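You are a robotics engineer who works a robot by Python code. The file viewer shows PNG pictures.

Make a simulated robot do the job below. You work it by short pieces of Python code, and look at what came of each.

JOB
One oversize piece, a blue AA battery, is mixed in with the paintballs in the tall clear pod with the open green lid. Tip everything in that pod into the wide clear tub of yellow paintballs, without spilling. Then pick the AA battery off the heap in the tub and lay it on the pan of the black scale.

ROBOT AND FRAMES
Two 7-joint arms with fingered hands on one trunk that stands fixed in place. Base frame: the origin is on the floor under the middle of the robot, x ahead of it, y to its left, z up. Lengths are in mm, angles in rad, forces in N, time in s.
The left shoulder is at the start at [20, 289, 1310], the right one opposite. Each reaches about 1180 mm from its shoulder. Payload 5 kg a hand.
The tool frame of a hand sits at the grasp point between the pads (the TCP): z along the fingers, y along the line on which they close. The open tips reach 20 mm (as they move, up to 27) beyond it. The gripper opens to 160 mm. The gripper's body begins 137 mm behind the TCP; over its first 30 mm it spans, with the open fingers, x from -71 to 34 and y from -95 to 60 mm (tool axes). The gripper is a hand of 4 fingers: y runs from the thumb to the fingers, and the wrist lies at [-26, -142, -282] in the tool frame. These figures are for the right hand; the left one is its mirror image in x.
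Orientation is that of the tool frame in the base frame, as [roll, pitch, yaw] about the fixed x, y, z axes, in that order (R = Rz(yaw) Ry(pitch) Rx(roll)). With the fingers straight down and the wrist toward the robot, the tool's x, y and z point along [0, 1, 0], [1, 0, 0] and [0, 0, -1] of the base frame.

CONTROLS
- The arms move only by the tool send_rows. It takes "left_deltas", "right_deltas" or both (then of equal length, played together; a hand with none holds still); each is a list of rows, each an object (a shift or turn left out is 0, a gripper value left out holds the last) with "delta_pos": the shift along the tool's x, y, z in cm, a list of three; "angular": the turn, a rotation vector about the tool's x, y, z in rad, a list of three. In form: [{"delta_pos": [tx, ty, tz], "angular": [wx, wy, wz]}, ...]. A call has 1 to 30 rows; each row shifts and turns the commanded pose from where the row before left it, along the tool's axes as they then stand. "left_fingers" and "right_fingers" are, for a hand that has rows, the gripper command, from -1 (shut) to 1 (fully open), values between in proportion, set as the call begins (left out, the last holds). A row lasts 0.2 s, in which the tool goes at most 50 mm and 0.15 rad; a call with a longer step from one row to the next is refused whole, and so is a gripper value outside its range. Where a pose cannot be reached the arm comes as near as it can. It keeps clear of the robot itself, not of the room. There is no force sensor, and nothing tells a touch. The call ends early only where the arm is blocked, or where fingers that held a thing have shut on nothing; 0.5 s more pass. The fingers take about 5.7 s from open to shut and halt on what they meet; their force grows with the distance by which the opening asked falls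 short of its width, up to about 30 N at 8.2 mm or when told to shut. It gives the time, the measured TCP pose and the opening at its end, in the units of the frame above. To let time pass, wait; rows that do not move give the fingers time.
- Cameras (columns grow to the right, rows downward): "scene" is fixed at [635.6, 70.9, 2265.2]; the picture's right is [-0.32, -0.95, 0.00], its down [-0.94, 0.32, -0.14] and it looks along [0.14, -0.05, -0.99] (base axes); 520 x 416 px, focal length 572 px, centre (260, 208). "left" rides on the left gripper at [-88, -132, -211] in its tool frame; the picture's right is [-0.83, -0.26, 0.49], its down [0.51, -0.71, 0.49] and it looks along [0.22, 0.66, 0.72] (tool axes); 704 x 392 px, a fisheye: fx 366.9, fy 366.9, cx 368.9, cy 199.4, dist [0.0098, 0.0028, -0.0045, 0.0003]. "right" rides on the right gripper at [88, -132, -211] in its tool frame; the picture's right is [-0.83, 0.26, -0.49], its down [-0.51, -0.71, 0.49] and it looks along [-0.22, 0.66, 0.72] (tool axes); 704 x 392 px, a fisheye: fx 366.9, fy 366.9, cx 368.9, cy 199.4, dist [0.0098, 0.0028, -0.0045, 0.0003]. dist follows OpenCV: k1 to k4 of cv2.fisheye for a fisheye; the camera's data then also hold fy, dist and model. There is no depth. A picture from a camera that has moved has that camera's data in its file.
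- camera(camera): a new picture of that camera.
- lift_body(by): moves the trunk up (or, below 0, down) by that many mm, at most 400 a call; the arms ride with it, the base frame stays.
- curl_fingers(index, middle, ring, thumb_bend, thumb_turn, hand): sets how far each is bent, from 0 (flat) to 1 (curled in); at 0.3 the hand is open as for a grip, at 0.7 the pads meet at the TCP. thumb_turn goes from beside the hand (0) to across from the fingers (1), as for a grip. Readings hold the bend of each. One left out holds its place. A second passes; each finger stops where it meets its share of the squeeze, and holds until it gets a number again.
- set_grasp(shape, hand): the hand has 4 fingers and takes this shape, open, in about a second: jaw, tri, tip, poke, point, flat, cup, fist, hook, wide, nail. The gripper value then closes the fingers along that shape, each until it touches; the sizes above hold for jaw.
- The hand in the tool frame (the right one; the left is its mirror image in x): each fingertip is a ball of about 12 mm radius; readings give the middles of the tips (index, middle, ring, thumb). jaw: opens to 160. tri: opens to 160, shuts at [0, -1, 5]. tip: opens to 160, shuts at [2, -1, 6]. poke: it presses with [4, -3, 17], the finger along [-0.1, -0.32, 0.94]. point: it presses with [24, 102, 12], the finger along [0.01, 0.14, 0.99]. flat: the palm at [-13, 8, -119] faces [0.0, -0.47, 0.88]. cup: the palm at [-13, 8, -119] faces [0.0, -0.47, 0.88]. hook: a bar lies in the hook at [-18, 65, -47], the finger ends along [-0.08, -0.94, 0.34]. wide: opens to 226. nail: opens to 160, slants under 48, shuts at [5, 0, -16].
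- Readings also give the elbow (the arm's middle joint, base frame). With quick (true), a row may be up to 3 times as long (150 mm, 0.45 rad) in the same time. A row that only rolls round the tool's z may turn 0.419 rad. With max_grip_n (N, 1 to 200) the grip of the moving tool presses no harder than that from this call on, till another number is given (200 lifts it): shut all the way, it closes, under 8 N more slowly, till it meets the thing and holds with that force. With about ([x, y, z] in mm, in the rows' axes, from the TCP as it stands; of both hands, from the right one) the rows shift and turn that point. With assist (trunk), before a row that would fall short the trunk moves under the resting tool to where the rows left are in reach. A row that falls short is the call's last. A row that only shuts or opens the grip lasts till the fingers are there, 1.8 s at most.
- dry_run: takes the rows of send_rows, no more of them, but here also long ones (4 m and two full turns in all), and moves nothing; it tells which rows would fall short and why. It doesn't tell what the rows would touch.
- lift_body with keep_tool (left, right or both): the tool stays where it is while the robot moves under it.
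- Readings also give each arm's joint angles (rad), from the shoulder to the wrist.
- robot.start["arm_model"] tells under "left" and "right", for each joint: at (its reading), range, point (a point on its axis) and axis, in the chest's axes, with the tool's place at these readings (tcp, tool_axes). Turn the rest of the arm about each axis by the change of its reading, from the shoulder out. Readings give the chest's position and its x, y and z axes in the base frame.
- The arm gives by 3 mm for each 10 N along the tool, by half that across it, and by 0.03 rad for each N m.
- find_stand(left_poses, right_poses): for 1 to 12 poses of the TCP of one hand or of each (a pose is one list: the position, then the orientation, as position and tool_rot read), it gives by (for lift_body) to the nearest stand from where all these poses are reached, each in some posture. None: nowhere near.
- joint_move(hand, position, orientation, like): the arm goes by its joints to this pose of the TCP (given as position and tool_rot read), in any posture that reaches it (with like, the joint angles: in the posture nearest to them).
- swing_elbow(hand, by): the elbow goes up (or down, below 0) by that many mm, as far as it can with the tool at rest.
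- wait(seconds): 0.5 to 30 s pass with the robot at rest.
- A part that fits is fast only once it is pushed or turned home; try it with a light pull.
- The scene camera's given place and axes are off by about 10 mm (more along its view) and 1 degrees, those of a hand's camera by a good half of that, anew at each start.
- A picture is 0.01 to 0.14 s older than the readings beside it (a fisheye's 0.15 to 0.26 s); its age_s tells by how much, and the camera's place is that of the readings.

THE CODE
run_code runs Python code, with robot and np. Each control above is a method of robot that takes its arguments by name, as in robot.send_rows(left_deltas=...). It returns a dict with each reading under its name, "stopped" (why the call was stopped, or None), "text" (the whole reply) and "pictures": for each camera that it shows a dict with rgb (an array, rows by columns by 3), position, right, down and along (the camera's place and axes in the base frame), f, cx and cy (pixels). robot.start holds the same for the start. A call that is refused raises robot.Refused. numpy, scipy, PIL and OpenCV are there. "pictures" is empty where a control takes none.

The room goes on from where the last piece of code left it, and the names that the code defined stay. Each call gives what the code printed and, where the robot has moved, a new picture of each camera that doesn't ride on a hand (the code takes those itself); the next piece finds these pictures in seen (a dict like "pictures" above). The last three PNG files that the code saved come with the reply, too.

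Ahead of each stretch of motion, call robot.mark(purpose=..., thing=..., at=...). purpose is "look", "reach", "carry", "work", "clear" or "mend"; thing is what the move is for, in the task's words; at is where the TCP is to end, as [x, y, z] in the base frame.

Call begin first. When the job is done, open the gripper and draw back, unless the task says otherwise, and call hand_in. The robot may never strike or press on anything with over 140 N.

Request:
begin()

```text
The code runs in /workdir/runs/start0.
clock: 0.0
left_position: [621.3, 186.4, 1207.7]
left_tool_rot: [-3.14, 0.0, 1.571]
left_width: 159.8
left_shape: jaw
left_bend: [0.3, 0.3, 0.3, 0.3, 0.97]
left_fingertips: [[-11.1, 90.4, 5.2], [18.8, 91.6, 6.4], [48.6, 93.3, -0.1], [-0.5, -93.3, 3.1]]
left_joint angles: [2.958, -0.155, 0.086, 2.093, 0.194, -0.209, -0.017]
left_elbow: [134.6, 216.7, 1734.5]
right_position: [691.2, -273.0, 1175.4]
right_tool_rot: [-3.139, 0.001, 1.57]
right_width: 159.8
right_shape: jaw
right_bend: [0.3, 0.3, 0.3, 0.3, 0.97]
right_fingertips: [[11.3, 90.9, 5.0], [-19.5, 91.7, 6.5], [-47.8, 92.0, 0.0], [0.4, -92.9, 2.3]]
right_joint angles: [2.775, 0.016, -0.012, 1.946, 0.012, -0.178, -0.031]
right_elbow: [213.1, -296.2, 1714.7]
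trunk travel left (down, up): [-312.0, 378.0]
chest position: [7.8, -0.1, 1308.9]
chest axes: [[1.0, 0.0, -0.0064], [0.0, 1.0, 0.0006], [0.0064, -0.0006, 1.0]]
at 0 s; pictures: scene
```

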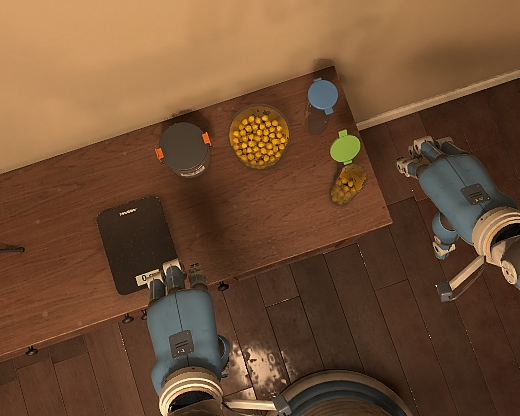

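```python
from PIL import Image
import cv2, json
print(robot.start.keys())
print(robot.start['arm_model'])
P={}
for c in ['scene','left','right']:
    r=robot.camera(camera=c)
    p=r['pictures'][c]; P[c]=p
    print(c,{k:v for k,v in p.items() if k!='rgb'})
im=Image.fromarray(P['scene']['rgb'])
im.crop((200,50,400,240)).resize((1200,1140),Image.BICUBIC).save('s.png')
Image.fromarray(P['left']['rgb']).resize((1408,784),Image.BICUBIC).save('l.png')
Image.fromarray(P['right']['rgb']).resize((1408,784),Image.BICUBIC).save('r.png')
```

```text
dict_keys(['stopped', 'text', 'clock', 'left_position', 'left_tool_rot', 'left_width', 'left_shape', 'left_bend', 'left_fingertips', 'left_joint angles', 'left_elbow', 'right_position', 'right_tool_rot', 'right_width', 'right_shape', 'right_bend', 'right_fingertips', 'right_joint angles', 'right_elbow', 'trunk travel left (down, up)', 'chest position', 'chest axes', 'pictures', 'arm_model'])
{'left': {'at': [2.95921, -0.15446, 0.08517, 2.09282, 0.19391, -0.20909, -0.01815], 'range': [[-1.15192, 2.96706], [-0.40143, 2.56563], [-2.56563, 2.56563], [0.03491, 2.51327], [-2.86234, 2.86234], [-2.00713, 2.00713], [-3.00197, 3.00197]], 'point': [[11.6, 209.1, 0.9], [11.6, 289.9, 0.8], [34.9, 269.4, 131.3], [122.9, 218.5, 429.4], [245.7, 212.9, 369.8], [459.6, 213.8, 188.1], [493.2, 213.8, 144.5]], 'axis': [[0.0, -1.0, 0.0006], [-0.9845, 0.0001, 0.1752], [-0.1731, 0.1532, -0.9729], [0.1106, 0.9846, 0.1354], [-0.762, -0.0034, 0.6476], [0.0144, -0.9998, 0.0116], [-0.611, 0.0004, 0.7916]], 'slides': [False, False, False, False, False, False, False], 'tcp': [605.3, 187.3, -92.2], 'tool_axes': [[0.0, 1.0, -0.0005], [0.9999, 0.0, 0.0116], [0.0116, -0.0005, -0.9999]]}, 'right': {'at': [2.77542, 0.01518, -0.01169, 1.94534, 0.01274, -0.17872, -0.03176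], 'range': [[-1.15192, 2.96706], [-0.40143, 2.56563], [-2.56563, 2.56563], [0.03491, 2.51327], [-2.86234, 2.86234], [-2.00713, 2.00713], [-3.00197, 3.00197]], 'point': [[11.6, -207.4, 1.1], [11.6, -288.2, 1.2], [58.9, -290.2, 126.7], [201.5, -295.2, 407.5], [322.8, -296.6, 344.7], [531.1, -298.2, 156.5], [564.7, -298.2, 113.0]], 'axis': [[0.0, -1.0, 0.0006], [0.9359, -0.0002, -0.3521], [0.3521, -0.0146, 0.9358], [0.0163, 0.9998, 0.0095], [0.7421, -0.0058, -0.6703], [-0.0249, -0.9995, -0.0189], [0.6111, -0.0002, -0.7916]], 'slides': [False, False, False, False, False, False, False], 'tcp': [676.8, -271.9, -123.8], 'tool_axes': [[-0.0002, 1.0, -0.0004], [0.9999, 0.0002, 0.0117], [0.0117, -0.0004, -0.9999]]}}
scene {'position': array([ 635.6,   70.9, 2265.2]), 'right': array([-0.3249, -0.9458,  0.    ]), 'down': array([-0.9359,  0.3215, -0.1443]), 'along': array([ 0.1365, -0.0469, -0.9895]), 'f': 571.5, 'cx': 260.0, 'cy': 208.0, 'age_s': 0.036}
left {'position': array([ 490.4,   96.4, 1419.4]), 'right': array([-0.2593, -0.8337, -0.4875]), 'down': array([-0.7097,  0.5068, -0.4893]), 'along': array([ 0.655 ,  0.2192, -0.7232]), 'f': 366.9, 'cx': 368.9, 'cy': 199.4, 'fy': 366.9, 'dist': array([ 0.0098,  0.0028, -0.0045,  0.0003]), 'model': 'fisheye', 'age_s': 0.187}
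right {'position': array([ 560.3, -184.1, 1384.8]), 'right': array([ 0.2592, -0.8349,  0.4855]), 'down': array([-0.7102, -0.5055, -0.4901]), 'along': array([ 0.6545, -0.2178, -0.7241]), 'f': 366.9, 'cx': 368.9, 'cy': 199.4, 'fy': 366.9, 'dist': array([ 0.0098,  0.0028, -0.0045,  0.0003]), 'model': 'fisheye', 'age_s': 0.177}
at 0 s; pictures: s.png, l.png, r.png
```

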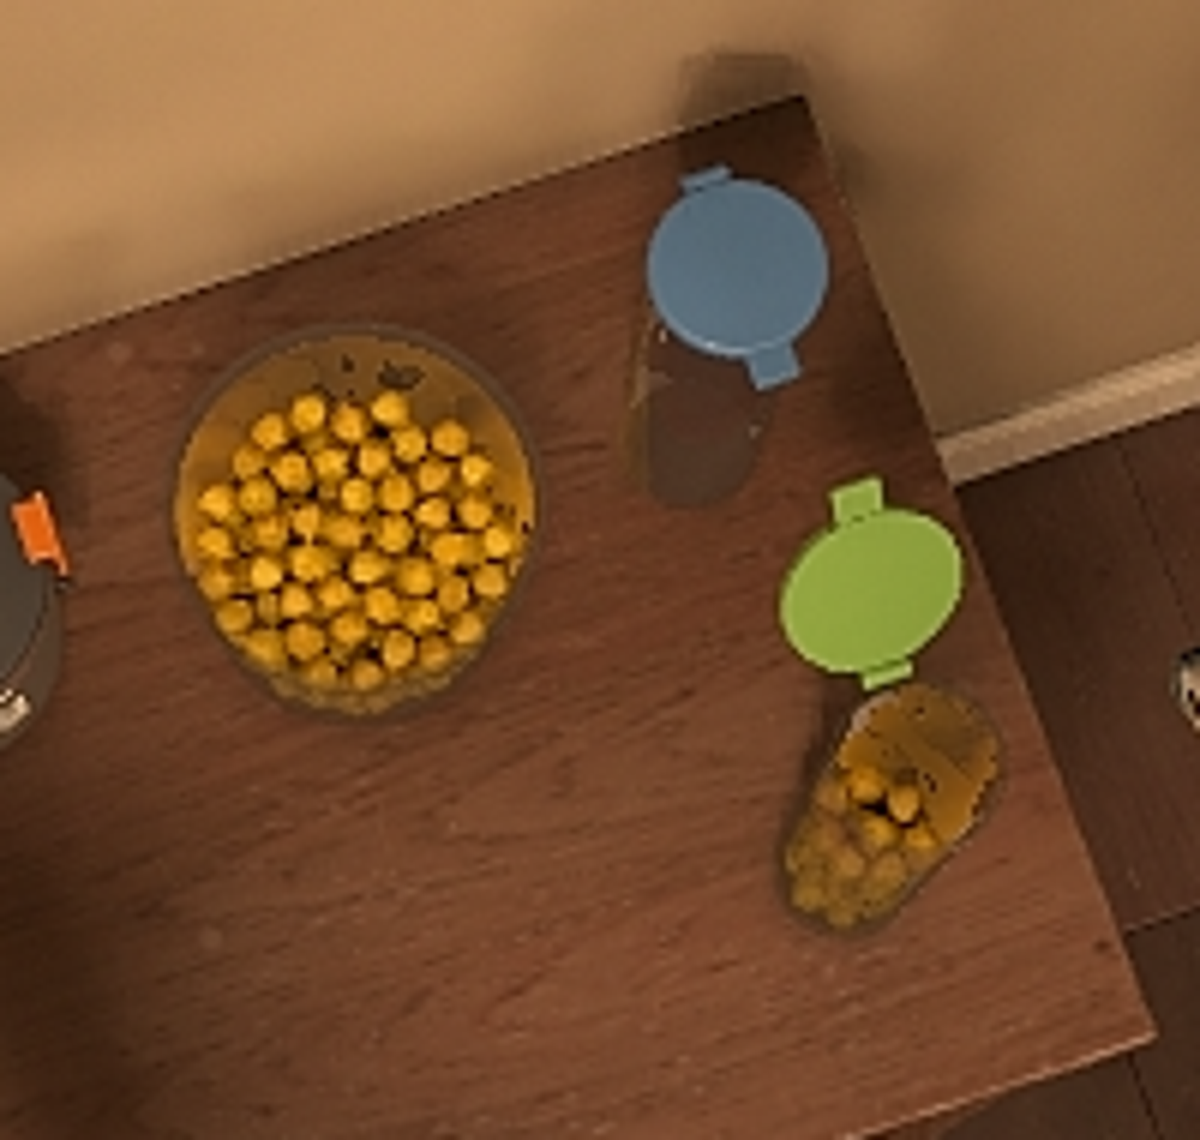

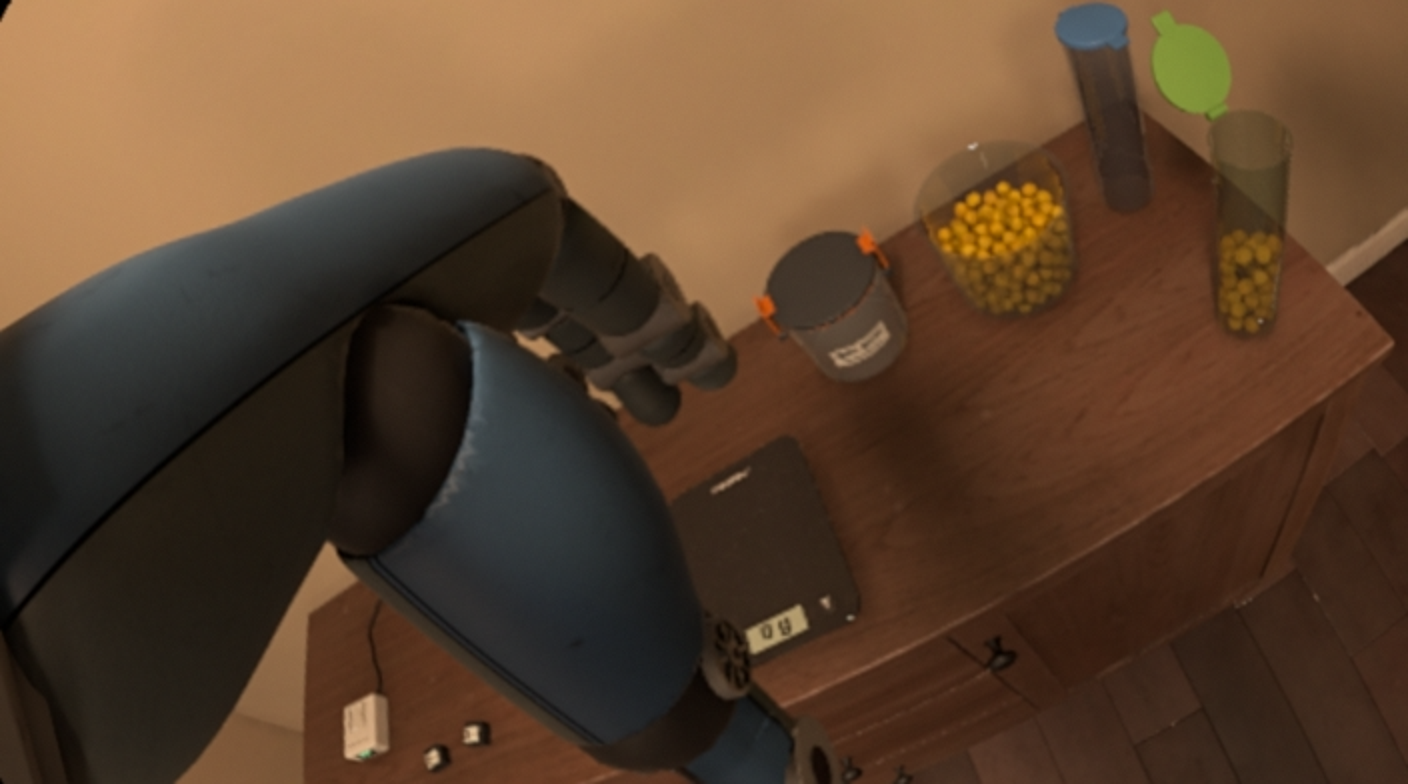

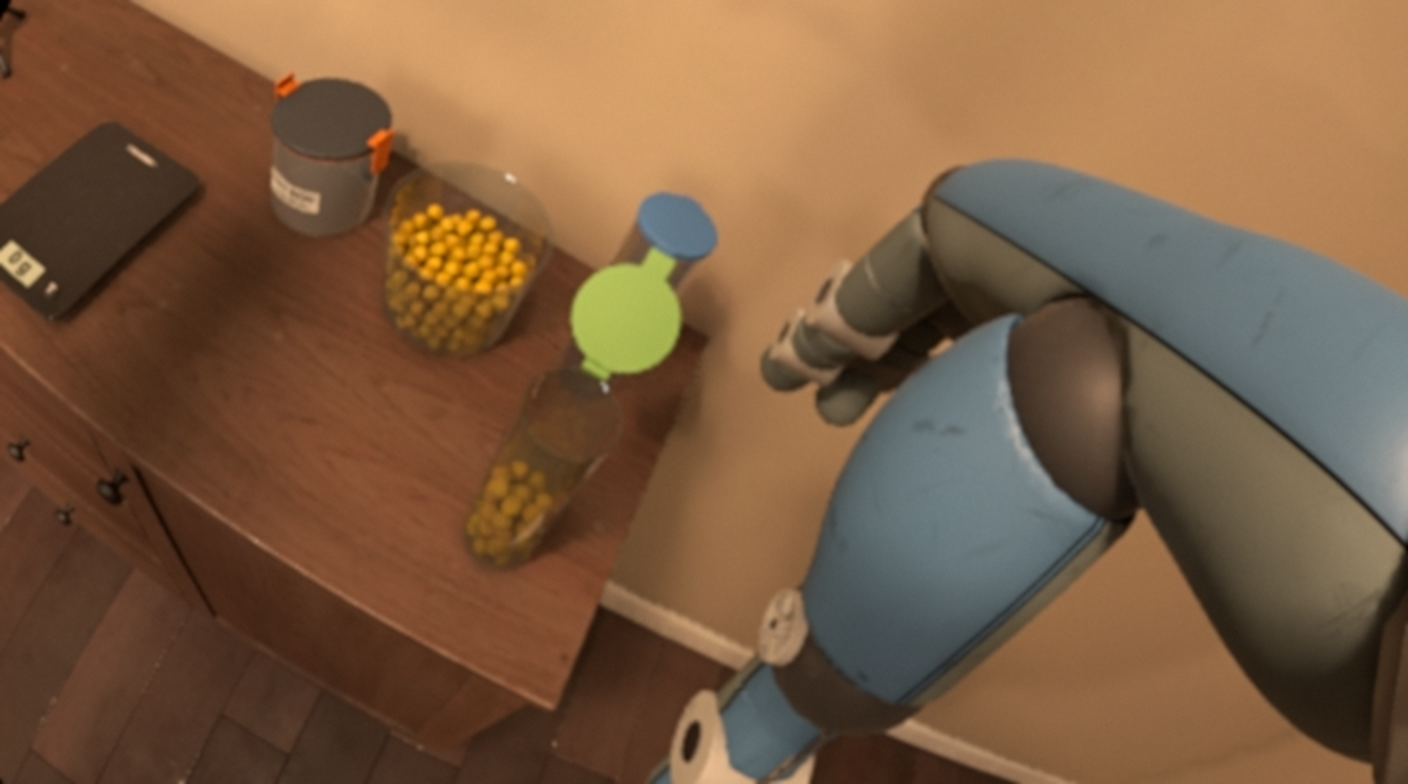

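```python
from scipy.spatial.transform import Rotation as Rot
from scipy.optimize import least_squares
def ray(p,u,v):
    if p.get('model')=='fisheye':
        K=np.array([[p['f'],0,p['cx']],[0,p['fy'],p['cy']],[0,0,1.]])
        xd=(u-p['cx'])/p['f']; yd=(v-p['cy'])/p['fy']; td=np.hypot(xd,yd); k=p['dist']; t=td
        for _ in range(20): t=td/(1+k[0]*t**2+k[1]*t**4+k[2]*t**6+k[3]*t**8)
        s=np.sin(t)/max(td,1e-9)
        d=xd*s*p['right']+yd*s*p['down']+np.cos(t)*p['along']
    else:
        d=(u-p['cx'])/p['f']*p['right']+(v-p['cy'])/p['f']*p['down']+p['along']
    return np.array(p['position'],float),d/np.linalg.norm(d)
def proj(p,X):
    X=np.atleast_2d(X)-p['position']
    x=X@p['right'];y=X@p['down'];z=X@p['along']
    if p.get('model')=='fisheye':
        r=np.hypot(x,y);t=np.arctan2(r,z);k=p['dist']
        td=t*(1+k[0]*t**2+k[1]*t**4+k[2]*t**6+k[3]*t**8)
        return np.c_[p['cx']+p['f']*td*x/np.maximum(r,1e-9),p['cy']+p['fy']*td*y/np.maximum(r,1e-9)]
    return np.c_[p['cx']+p['f']*x/z,p['cy']+p['f']*y/z]
def tri(obs):
    A=np.zeros((3,3));b=np.zeros(3);R=[]
    for p,u,v in obs:
        o,d=ray(p,u,v);M=np.eye(3)-np.outer(d,d);A+=M;b+=M@o;R.append((o,M))
    X=np.linalg.solve(A,b)
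    return X.round(1),[round(float(np.linalg.norm(M@(X-o))),1) for o,M in R]
def onz(p,u,v,z):
    o,d=ray(p,u,v);return (o+d*(z-o[2])/d[2]).round(1)
def zoom(p,box,s,name,marks=None,gain=1.0,grid=True):
    a=np.clip(p['rgb'].astype(float)*gain,0,255).astype(np.uint8)
    im=np.array(Image.fromarray(a).crop(box).resize(((box[2]-box[0])*s,(box[3]-box[1])*s),Image.BICUBIC))
    if grid:
        st=10 if s>=5 else 20
        for u in range((box[0]//st+1)*st,box[2],st):
            x=int((u-box[0])*s);cv2.line(im,(x,0),(x,8),(255,255,255),1);cv2.putText(im,str(u),(x-12,20),0,0.4,(255,255,255),1)
        for v in range((box[1]//st+1)*st,box[3],st):
            y=int((v-box[1])*s);cv2.line(im,(0,y),(8,y),(255,255,255),1);cv2.putText(im,str(v),(10,y+4),0,0.4,(255,255,255),1)
    if marks is not None:
        for m,c in marks:
            for u,v in proj(p,m):
                cv2.circle(im,(int((u-box[0])*s),int((v-box[1])*s)),1,c,-1)
    Image.fromarray(im).save(name)
S,L,R=P['scene'],P['left'],P['right']
def s6(x,y): return (S,200+x/6,50+y/6)
def l2(x,y): return (L,x/2,y/2)
def r2(x,y): return (R,x/2,y/2)
pts={'corner FR':[s6(1155,1035),l2(1392,345),r2(553,708)],
'corner BR':[s6(805,95),r2(708,340)],
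'blue lid':[s6(738,265),l2(1092,24),r2(678,225)],
'green lid':[s6(870,590),l2(1191,68),r2(626,318)],
'green tab':[s6(855,483),l2(1160,16),r2(663,253)],
'hinge':[s6(888,675),l2(1216,111),r2(596,369)],
'grey lid':[(S,185,146),l2(822,279),r2(331,117)],
'scale BR':[(S,158,195),l2(792,436),r2(203,185)],
'display':[(S,148,277),l2(777,630),r2(20,263)],
'pod mouth':[s6(922,760),l2(1250,140),r2(573,414)],
'tub mouth':[s6(357,500),l2(993,202),r2(468,228)],
}
for k,v in pts.items(): print(k,tri(v))
zoom(L,(440,0,704,200),5,'l.png',gain=1.4)
zoom(R,(170,70,380,300),5,'r.png',gain=1.4)
zoom(S,(80,100,240,310),5,'s.png',gain=1.4)
```

```text
corner FR (array([ 688.5, -301.3,  825.7]), [2.2, 7.1, 6.4])
corner BR (array([1134.1, -305.5,  809.8]), [4.5, 4.5])
blue lid (array([ 996.7, -204. , 1039.3]), [5.1, 7.2, 6.9])
green lid (array([ 860.1, -202. , 1065.4]), [4.4, 5.5, 4.0])
green tab (array([ 891.1, -202.1, 1097.6]), [5.1, 6.6, 5.8])
hinge (array([ 833.5, -201.9, 1041.2]), [3.5, 4.4, 3.4])
grey lid (array([1020.1,  128.1,  920.9]), [3.1, 4.3, 4.1])
scale BR (array([952.2, 238.9, 814.5]), [1.0, 1.4, 1.7])
display (array([762.8, 323.9, 814.7]), [2.8, 2.4, 1.6])
pod mouth (array([ 800. , -203.6, 1035.6]), [4.2, 5.6, 3.9])
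tub mouth (array([989.4, -51.5, 921.5]), [4.7, 5.9, 5.5])
at 0 s; pictures: l.png, r.png, s.png
```

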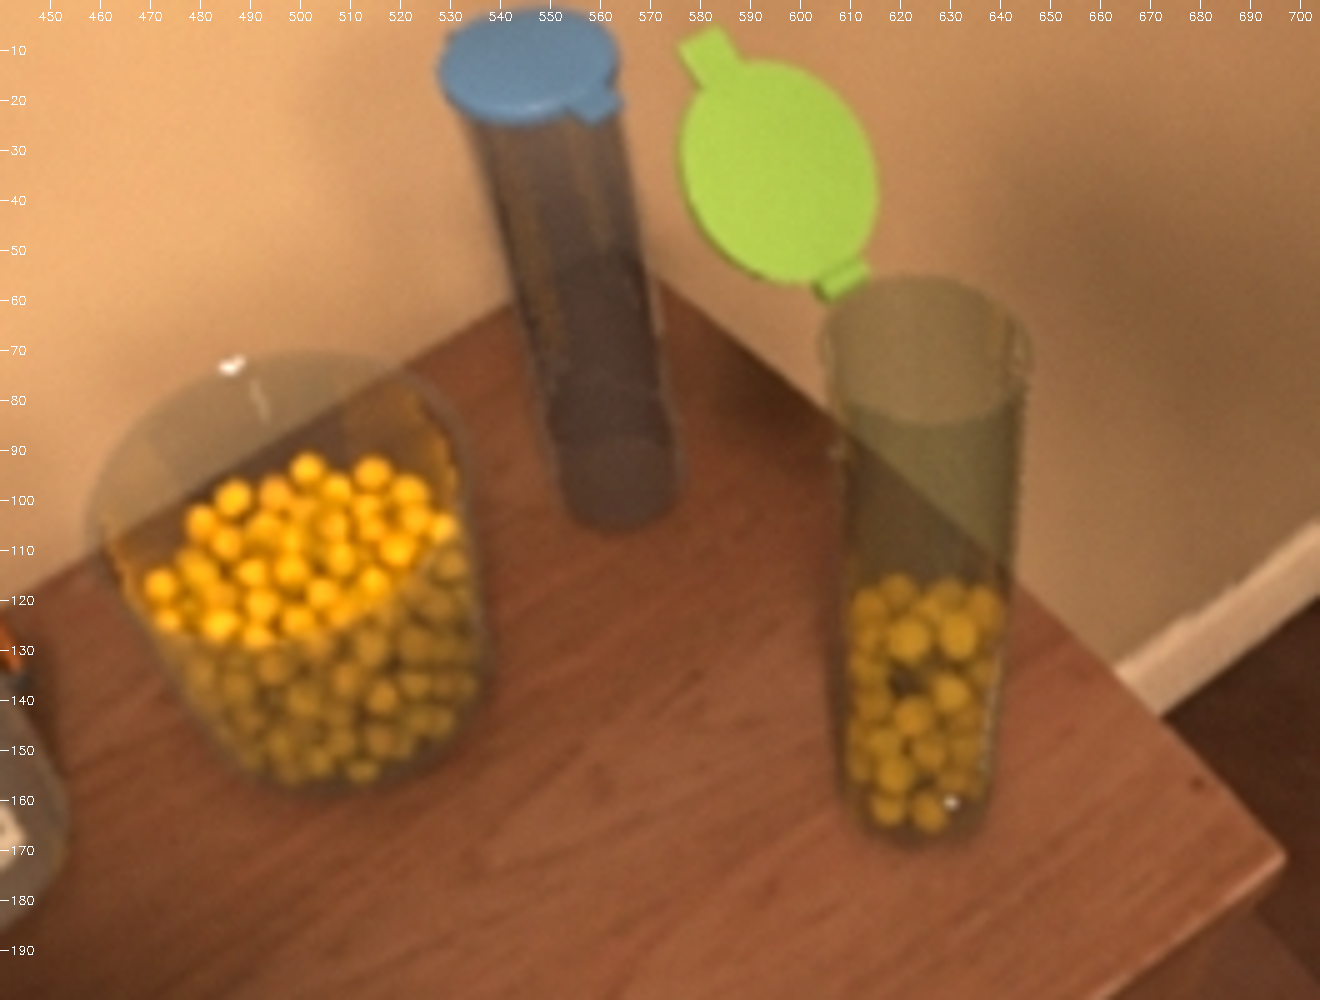

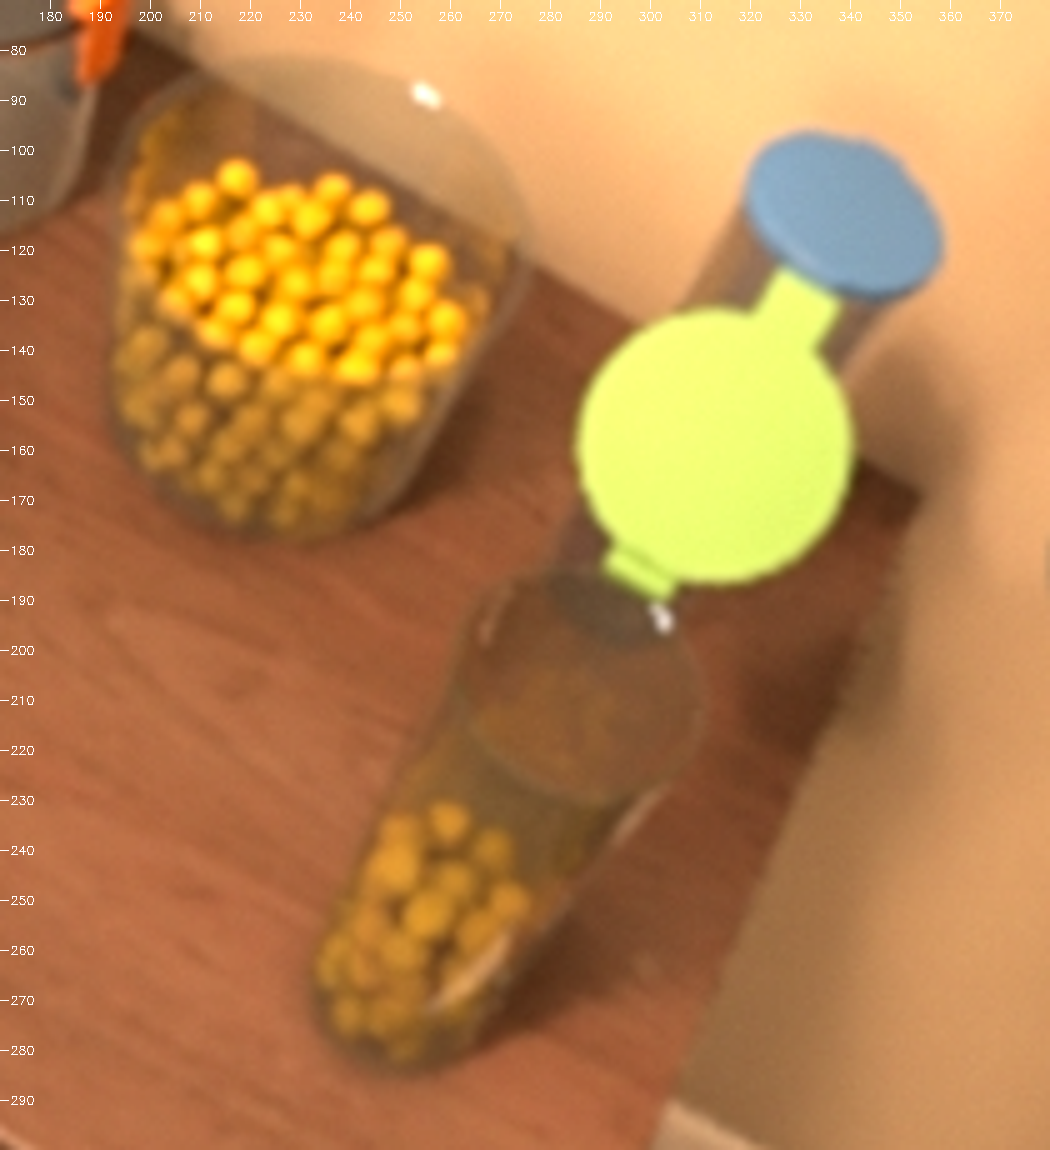

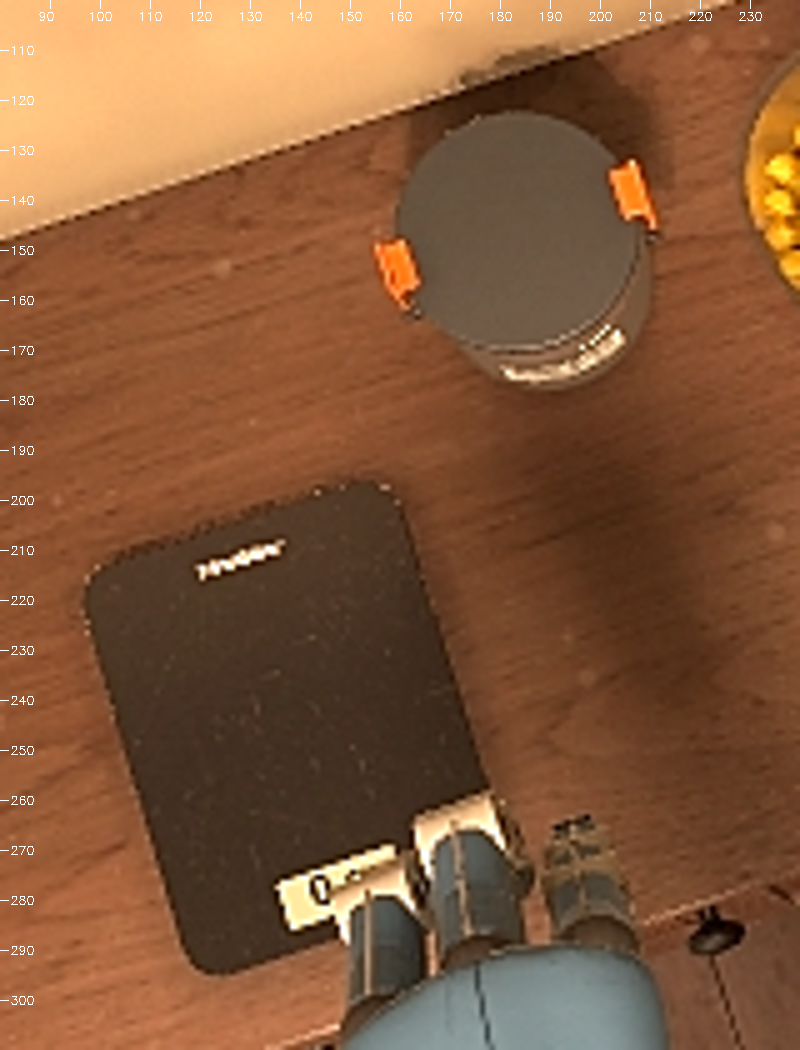

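```python
zoom(L,(290,100,540,392),5,'l.png',gain=1.6)
zoom(R,(0,20,220,280),5,'r.png',gain=1.6)
zoom(R,(240,130,480,392),5,'r2.png',gain=1.6)
```

```text
at 0 s; pictures: l.png, r.png, r2.png
```

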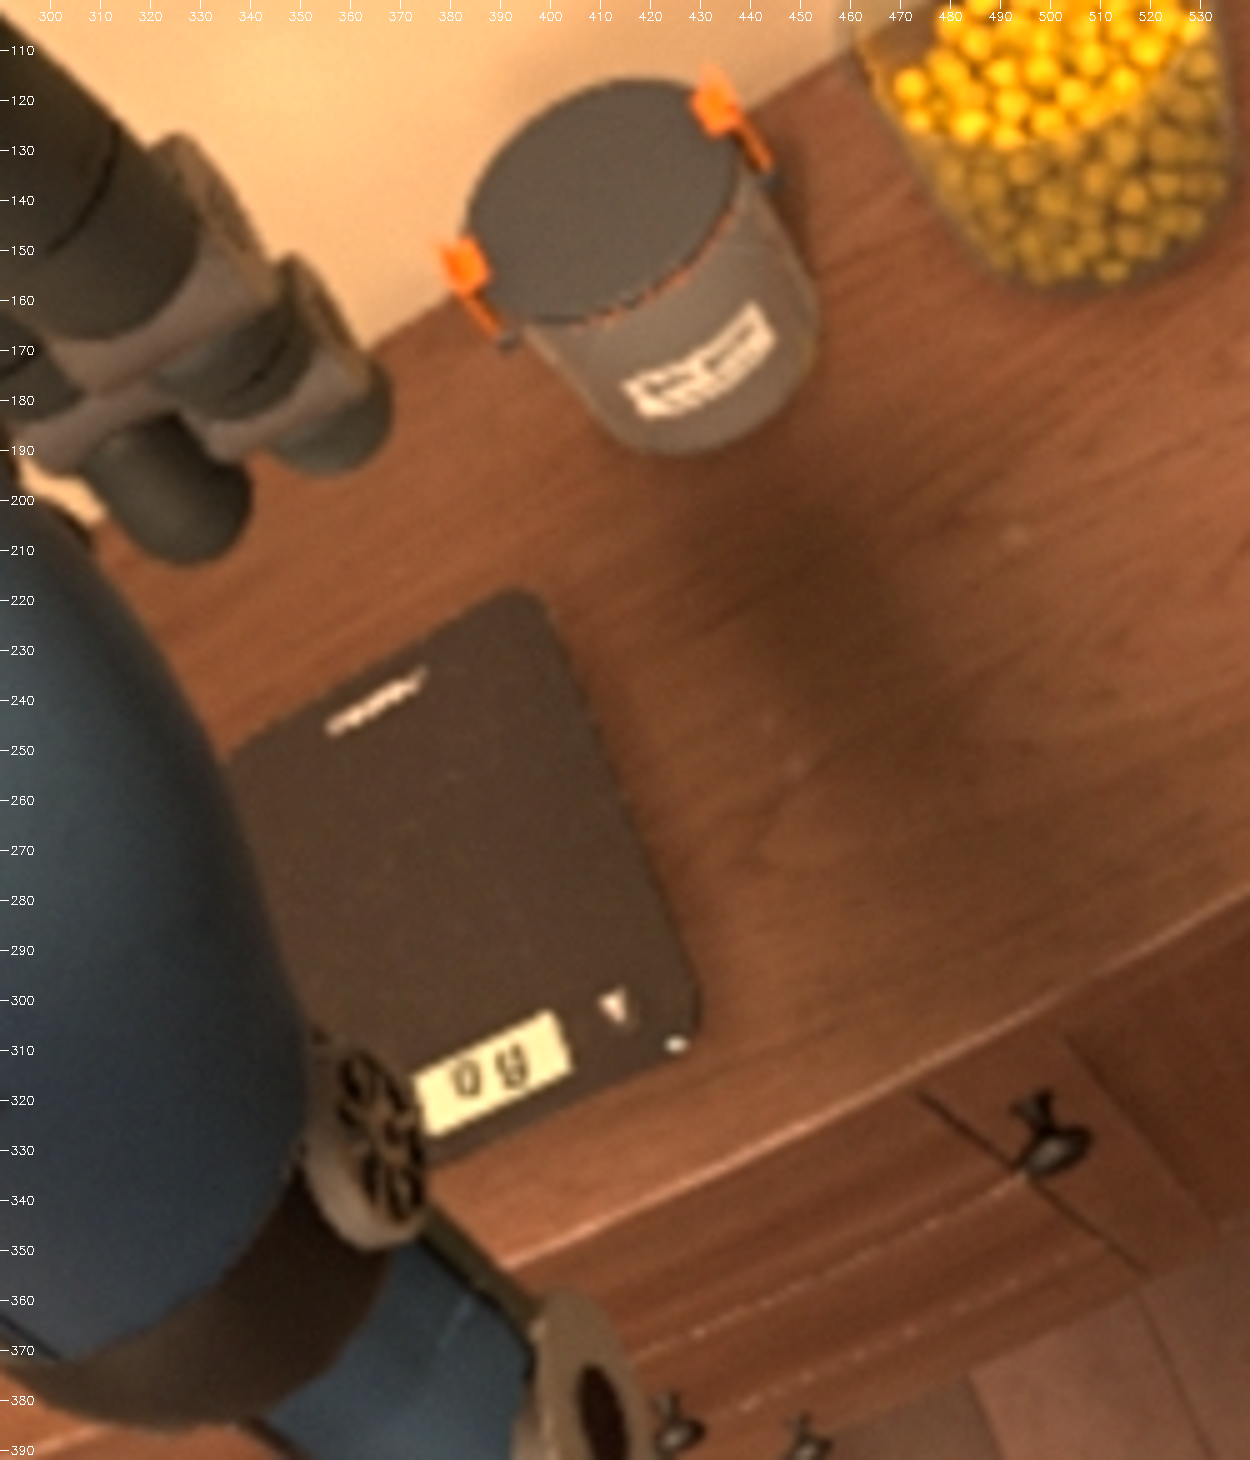

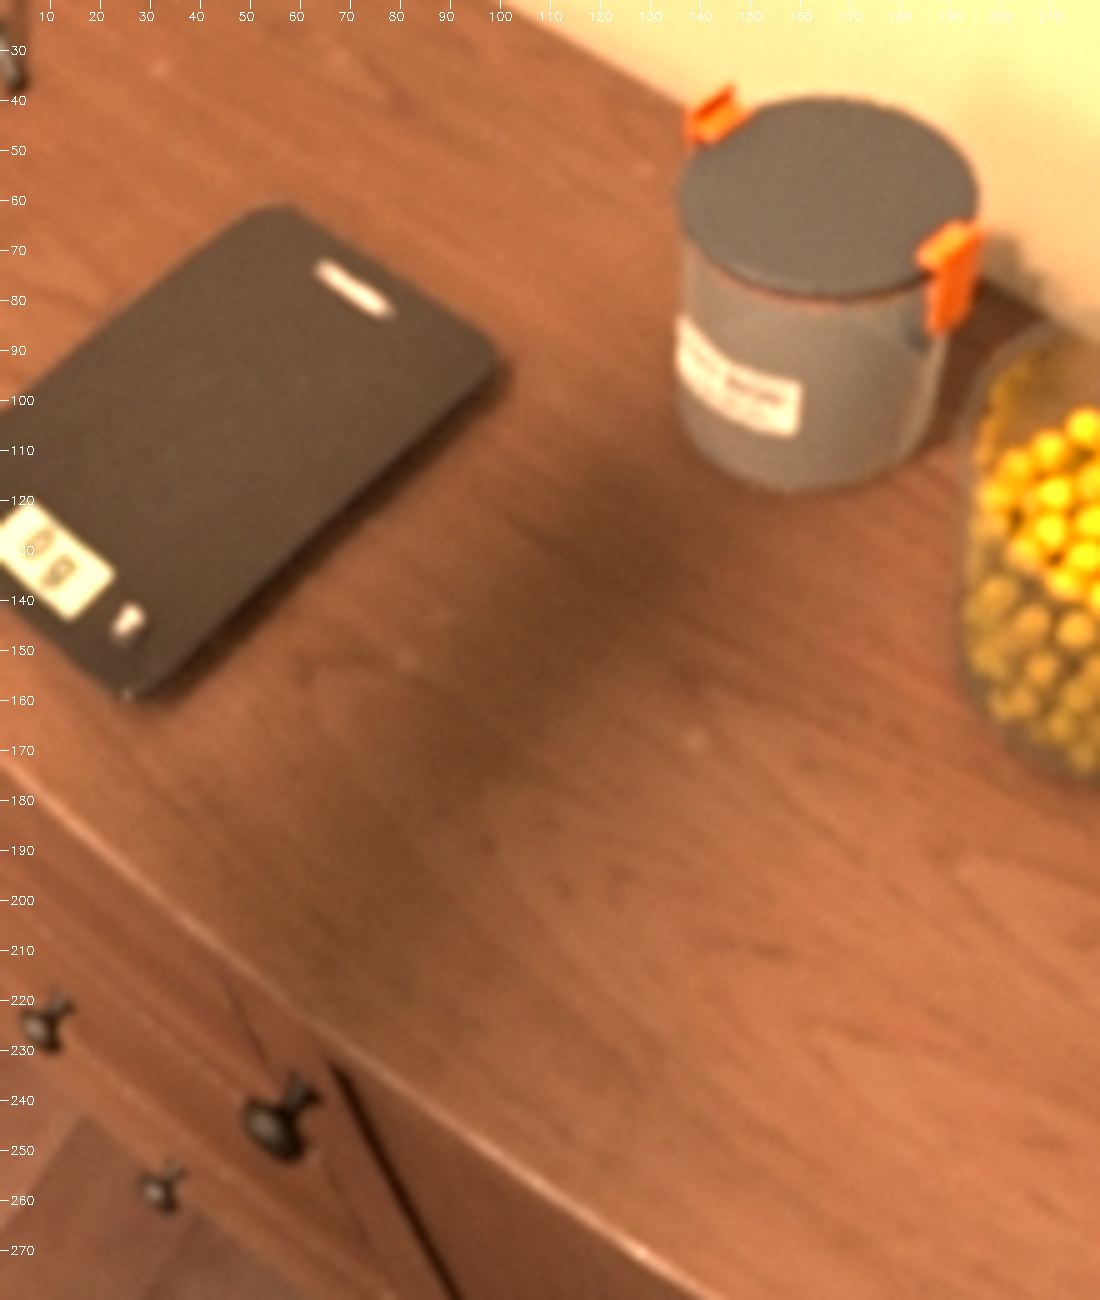

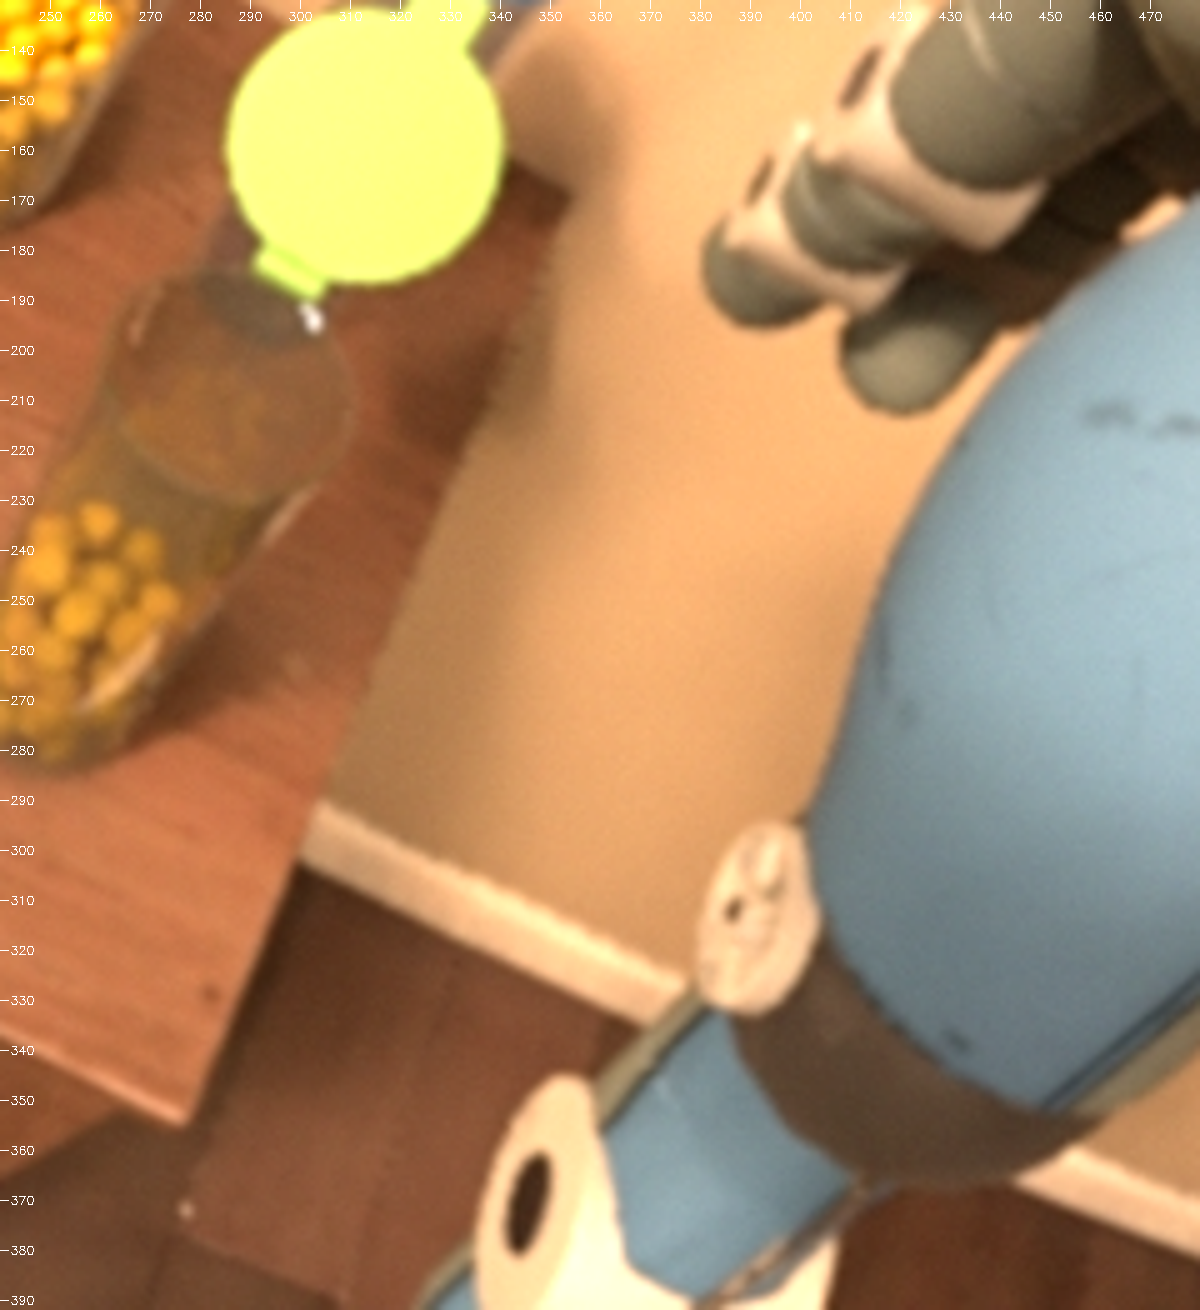

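```python
zoom(S,(290,55,400,235),8,'s.png',gain=1.5)
zoom(S,(0,200,260,380),5,'s2.png',gain=1.6)
zoom(S,(215,90,305,180),10,'s3.png',gain=1.4)
```

```text
at 0 s; pictures: s.png, s2.png, s3.png
```

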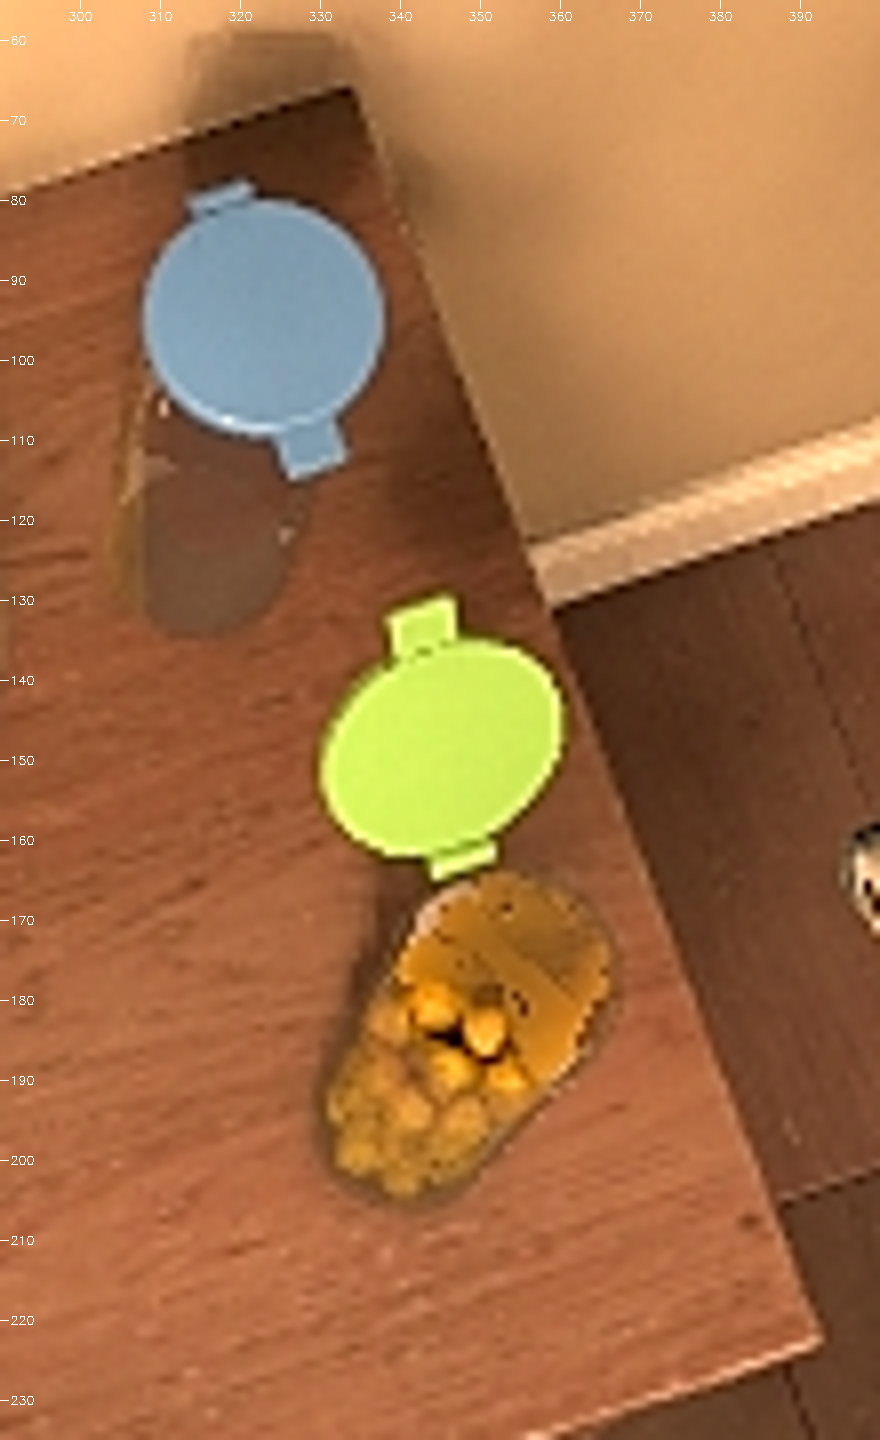

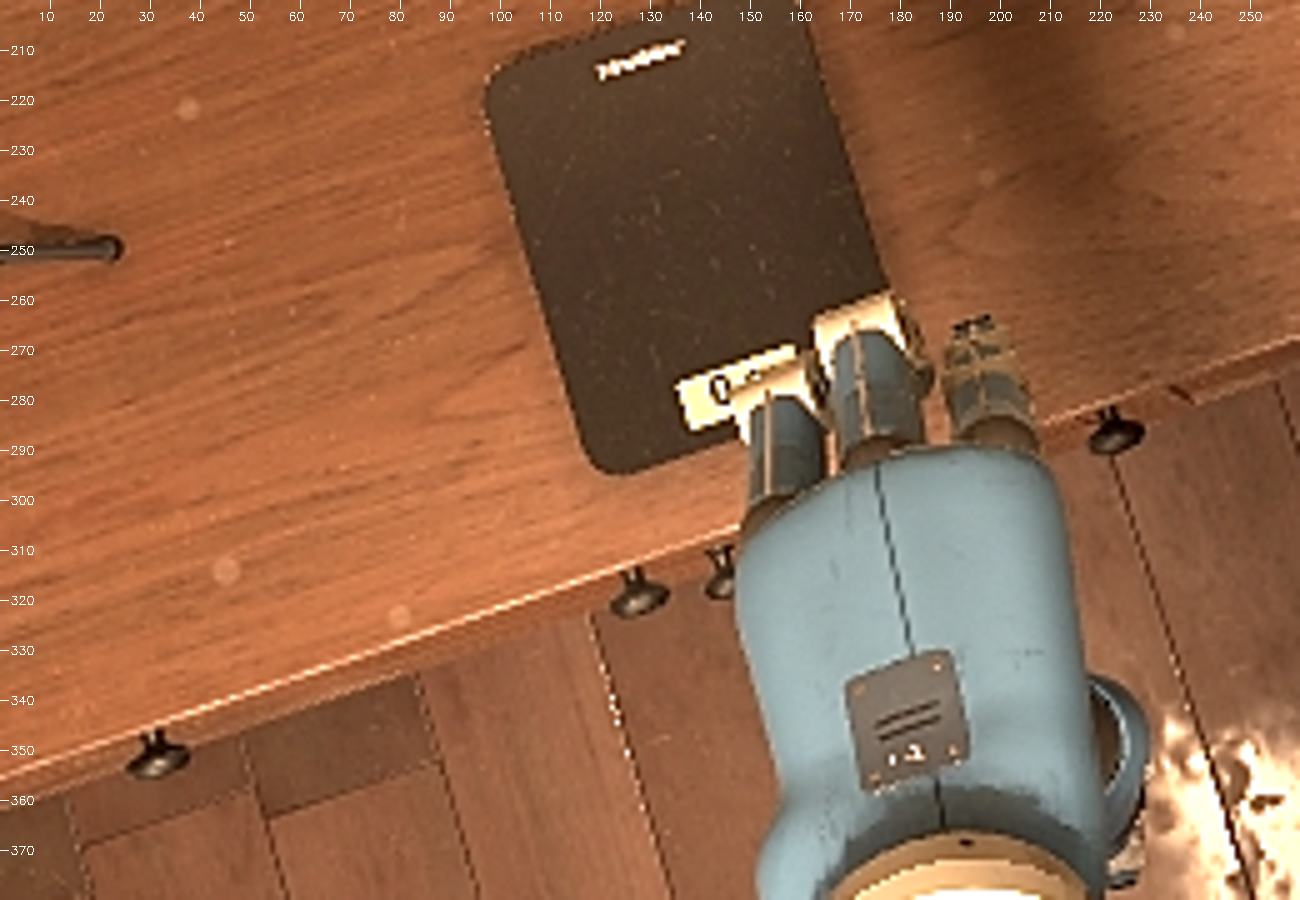

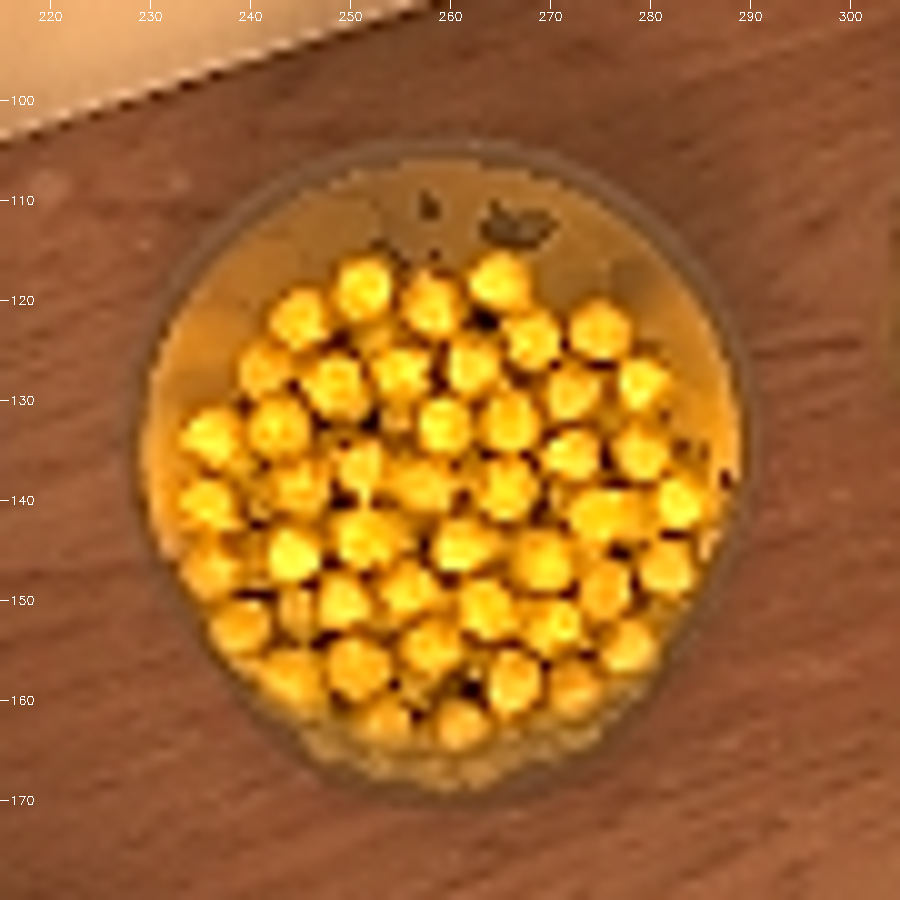

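```python
def RT(st,h): return Rot.from_euler('xyz',st[h+'_tool_rot']).as_matrix(), np.array(st[h+'_position'],float)
st0=robot.start
def adj(p,x):
    # x: 3 shift (camera axes), 3 rotvec (camera axes)
    C=np.c_[p['right'],p['down'],p['along']]
    U,_,Vt=np.linalg.svd(C);C=U@Vt
    C2=C@Rot.from_rotvec(x[3:6]).as_matrix()
    q=dict(p);q['position']=p['position']+C@x[:3];q['right'],q['down'],q['along']=C2.T
    return q
obs={
'FR':dict(S=(392.9,222.3),L=(697.4,171.6),R=(277.4,354.4)),
'dark':dict(S=(383.5,207.6),L=(679.4,156.6),R=(282.2,328.6)),
'BR':dict(S=(334.3,66),R=(354.4,168.4)),
'sp1':dict(S=(235.2,206.5),L=(493,207.4),R=(139,168)),
'sp2':dict(S=(197.6,235.6),L=(449,253.4),R=(81.2,152)),
'logo':dict(S=(128.2,212),L=(365.2,240.6),R=(70.6,77.8)),
'dTR':dict(S=(158.8,269),L=(400.6,302.2),R=(23,134.6)),
'dTL':dict(S=(135,276.4),L=(372.2,315.4),R=(6,119.4)),
'dBL':dict(S=(138.2,286.4),L=(375.6,327.6)),
'knob':dict(S=(223,287),L=(500.4,330),R=(54.4,246)),
'grey':dict(S=(183.8,146.2),L=(410.2,139.6),R=(165.6,58.4)),
'blue':dict(S=(323,94.4),L=(545.6,12.4),R=(339,112.2)),
'green':dict(S=(345.3,148.5),L=(595.6,34.4),R=(313,159.2)),
'tab':dict(S=(342.5,130.5),L=(579.6,7.2),R=(332.2,126.6)),
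'hinge':dict(S=(347.9,162.6),L=(608.4,56.2),R=(298,184.8)),
}
views={'S':(S,0),'L':(L,1),'R':(R,2)}
known=[]
for h,v,uv in [('left','L',[(355.6,182),(327.4,200.4)]),('right','R',[(393,183.2),(420.4,200.4)])]:
    Rm,t=RT(st0,h)
    for i in range(2):
        X=t+Rm@np.array(st0[h+'_fingertips'][i]); known.append((v,X,uv[i])); print(h,i,proj(views[v][0],X),uv[i])
def BA():
    names=list(obs)
    X0=np.array([tri([(views[v][0],*uv) for v,uv in obs[n].items()])[0] for n in names])
    def f(x):
        c=x[:18].reshape(3,6);X=x[18:].reshape(-1,3);r=[]
        V={k:adj(p,c[i]) for k,(p,i) in views.items()}
        for n,Xi in zip(names,X):
            for v,uv in obs[n].items(): r+=list((proj(V[v],Xi)[0]-uv)/0.5)
        for v,Xi,uv in known: r+=list((proj(V[v],Xi)[0]-uv)/1.2)
        r+=list(c[0,:3]/[7,7,12])+list(c[0,3:]/0.011)
        for i in (1,2): r+=list(c[i,:3]/4)+list(c[i,3:]/0.006)
        D=dict(zip(names,X))
        for grp in (['FR','dark','BR','sp1','sp2'],['logo','dTR','dTL','dBL']):
            z=np.array([D[n][2] for n in grp]); r+=list((z-z.mean())/0.7)
        return np.array(r)
    s=least_squares(f,np.r_[np.zeros(18),X0.ravel()],x_scale='jac',loss='soft_l1')
    c=s.x[:18].reshape(3,6);X=s.x[18:].reshape(-1,3)
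    cov=np.linalg.inv(s.jac.T@s.jac); sd=np.sqrt(np.diag(cov))[18:].reshape(-1,3)
    print('cost',s.cost);print(c.round(4))
    for n,Xi,e in zip(names,X,sd): print(n,Xi.round(1),e.round(1))
    return c,dict(zip(names,X))
np.set_printoptions(suppress=True,linewidth=160)
CAL,PT=BA()
Sc,Lc,Rc=adj(S,CAL[0]),adj(L,CAL[1]),adj(R,CAL[2])
```

```text
left 0 [[348.96523319 186.93788612]] (355.6, 182)
left 1 [[322.06594354 203.90172724]] (327.4, 200.4)
right 0 [[389.81838674 184.33854086]] (393, 183.2)
right 1 [[417.42462326 202.41084519]] (420.4, 200.4)
cost 12.710032118214318
[[-0.9182 -0.1499  9.0287  0.0002 -0.0063 -0.0005]
 [-2.6544  0.525  12.9505 -0.0098 -0.0114  0.0017]
 [-1.7728  0.671  -4.0022 -0.0012 -0.0036  0.0101]]
FR [ 695.2 -298.4  802.5] [ 5.4  3.3 10. ]
dark [ 739.3 -289.8  802.7] [ 5.8  3.2 10. ]
BR [1139.4 -298.9  802.7] [10.8  3.9 10. ]
sp1 [865.1  70.1 802.5] [ 7.4  2.3 10. ]
sp2 [825.8 184.8 802.6] [ 7.1  3.4 10. ]
logo [937.8 331.2 819.9] [ 8.6  5.4 10. ]
dTR [775.2 301.3 819.9] [ 6.6  4.8 10. ]
dTL [776.8 363.2 819.9] [ 6.8  5.6 10.1]
dBL [750.4 363.4 820. ] [ 6.5  5.6 10.1]
knob [684.7 173.3 661.7] [ 6.   3.5 12.8]
grey [1027.   141.5  913.2] [9.1 3.1 8.7]
blue [1007.1 -196.3 1025.2] [8.4 2.2 7.1]
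green [ 869.9 -195.8 1049.7] [6.7 1.9 6.7]
tab [ 900.8 -195.6 1084.9] [7.  1.9 6.3]
hinge [ 843.5 -195.9 1023.4] [6.5 1.9 7. ]
at 0 s; pictures: none, as the robot has not moved
```

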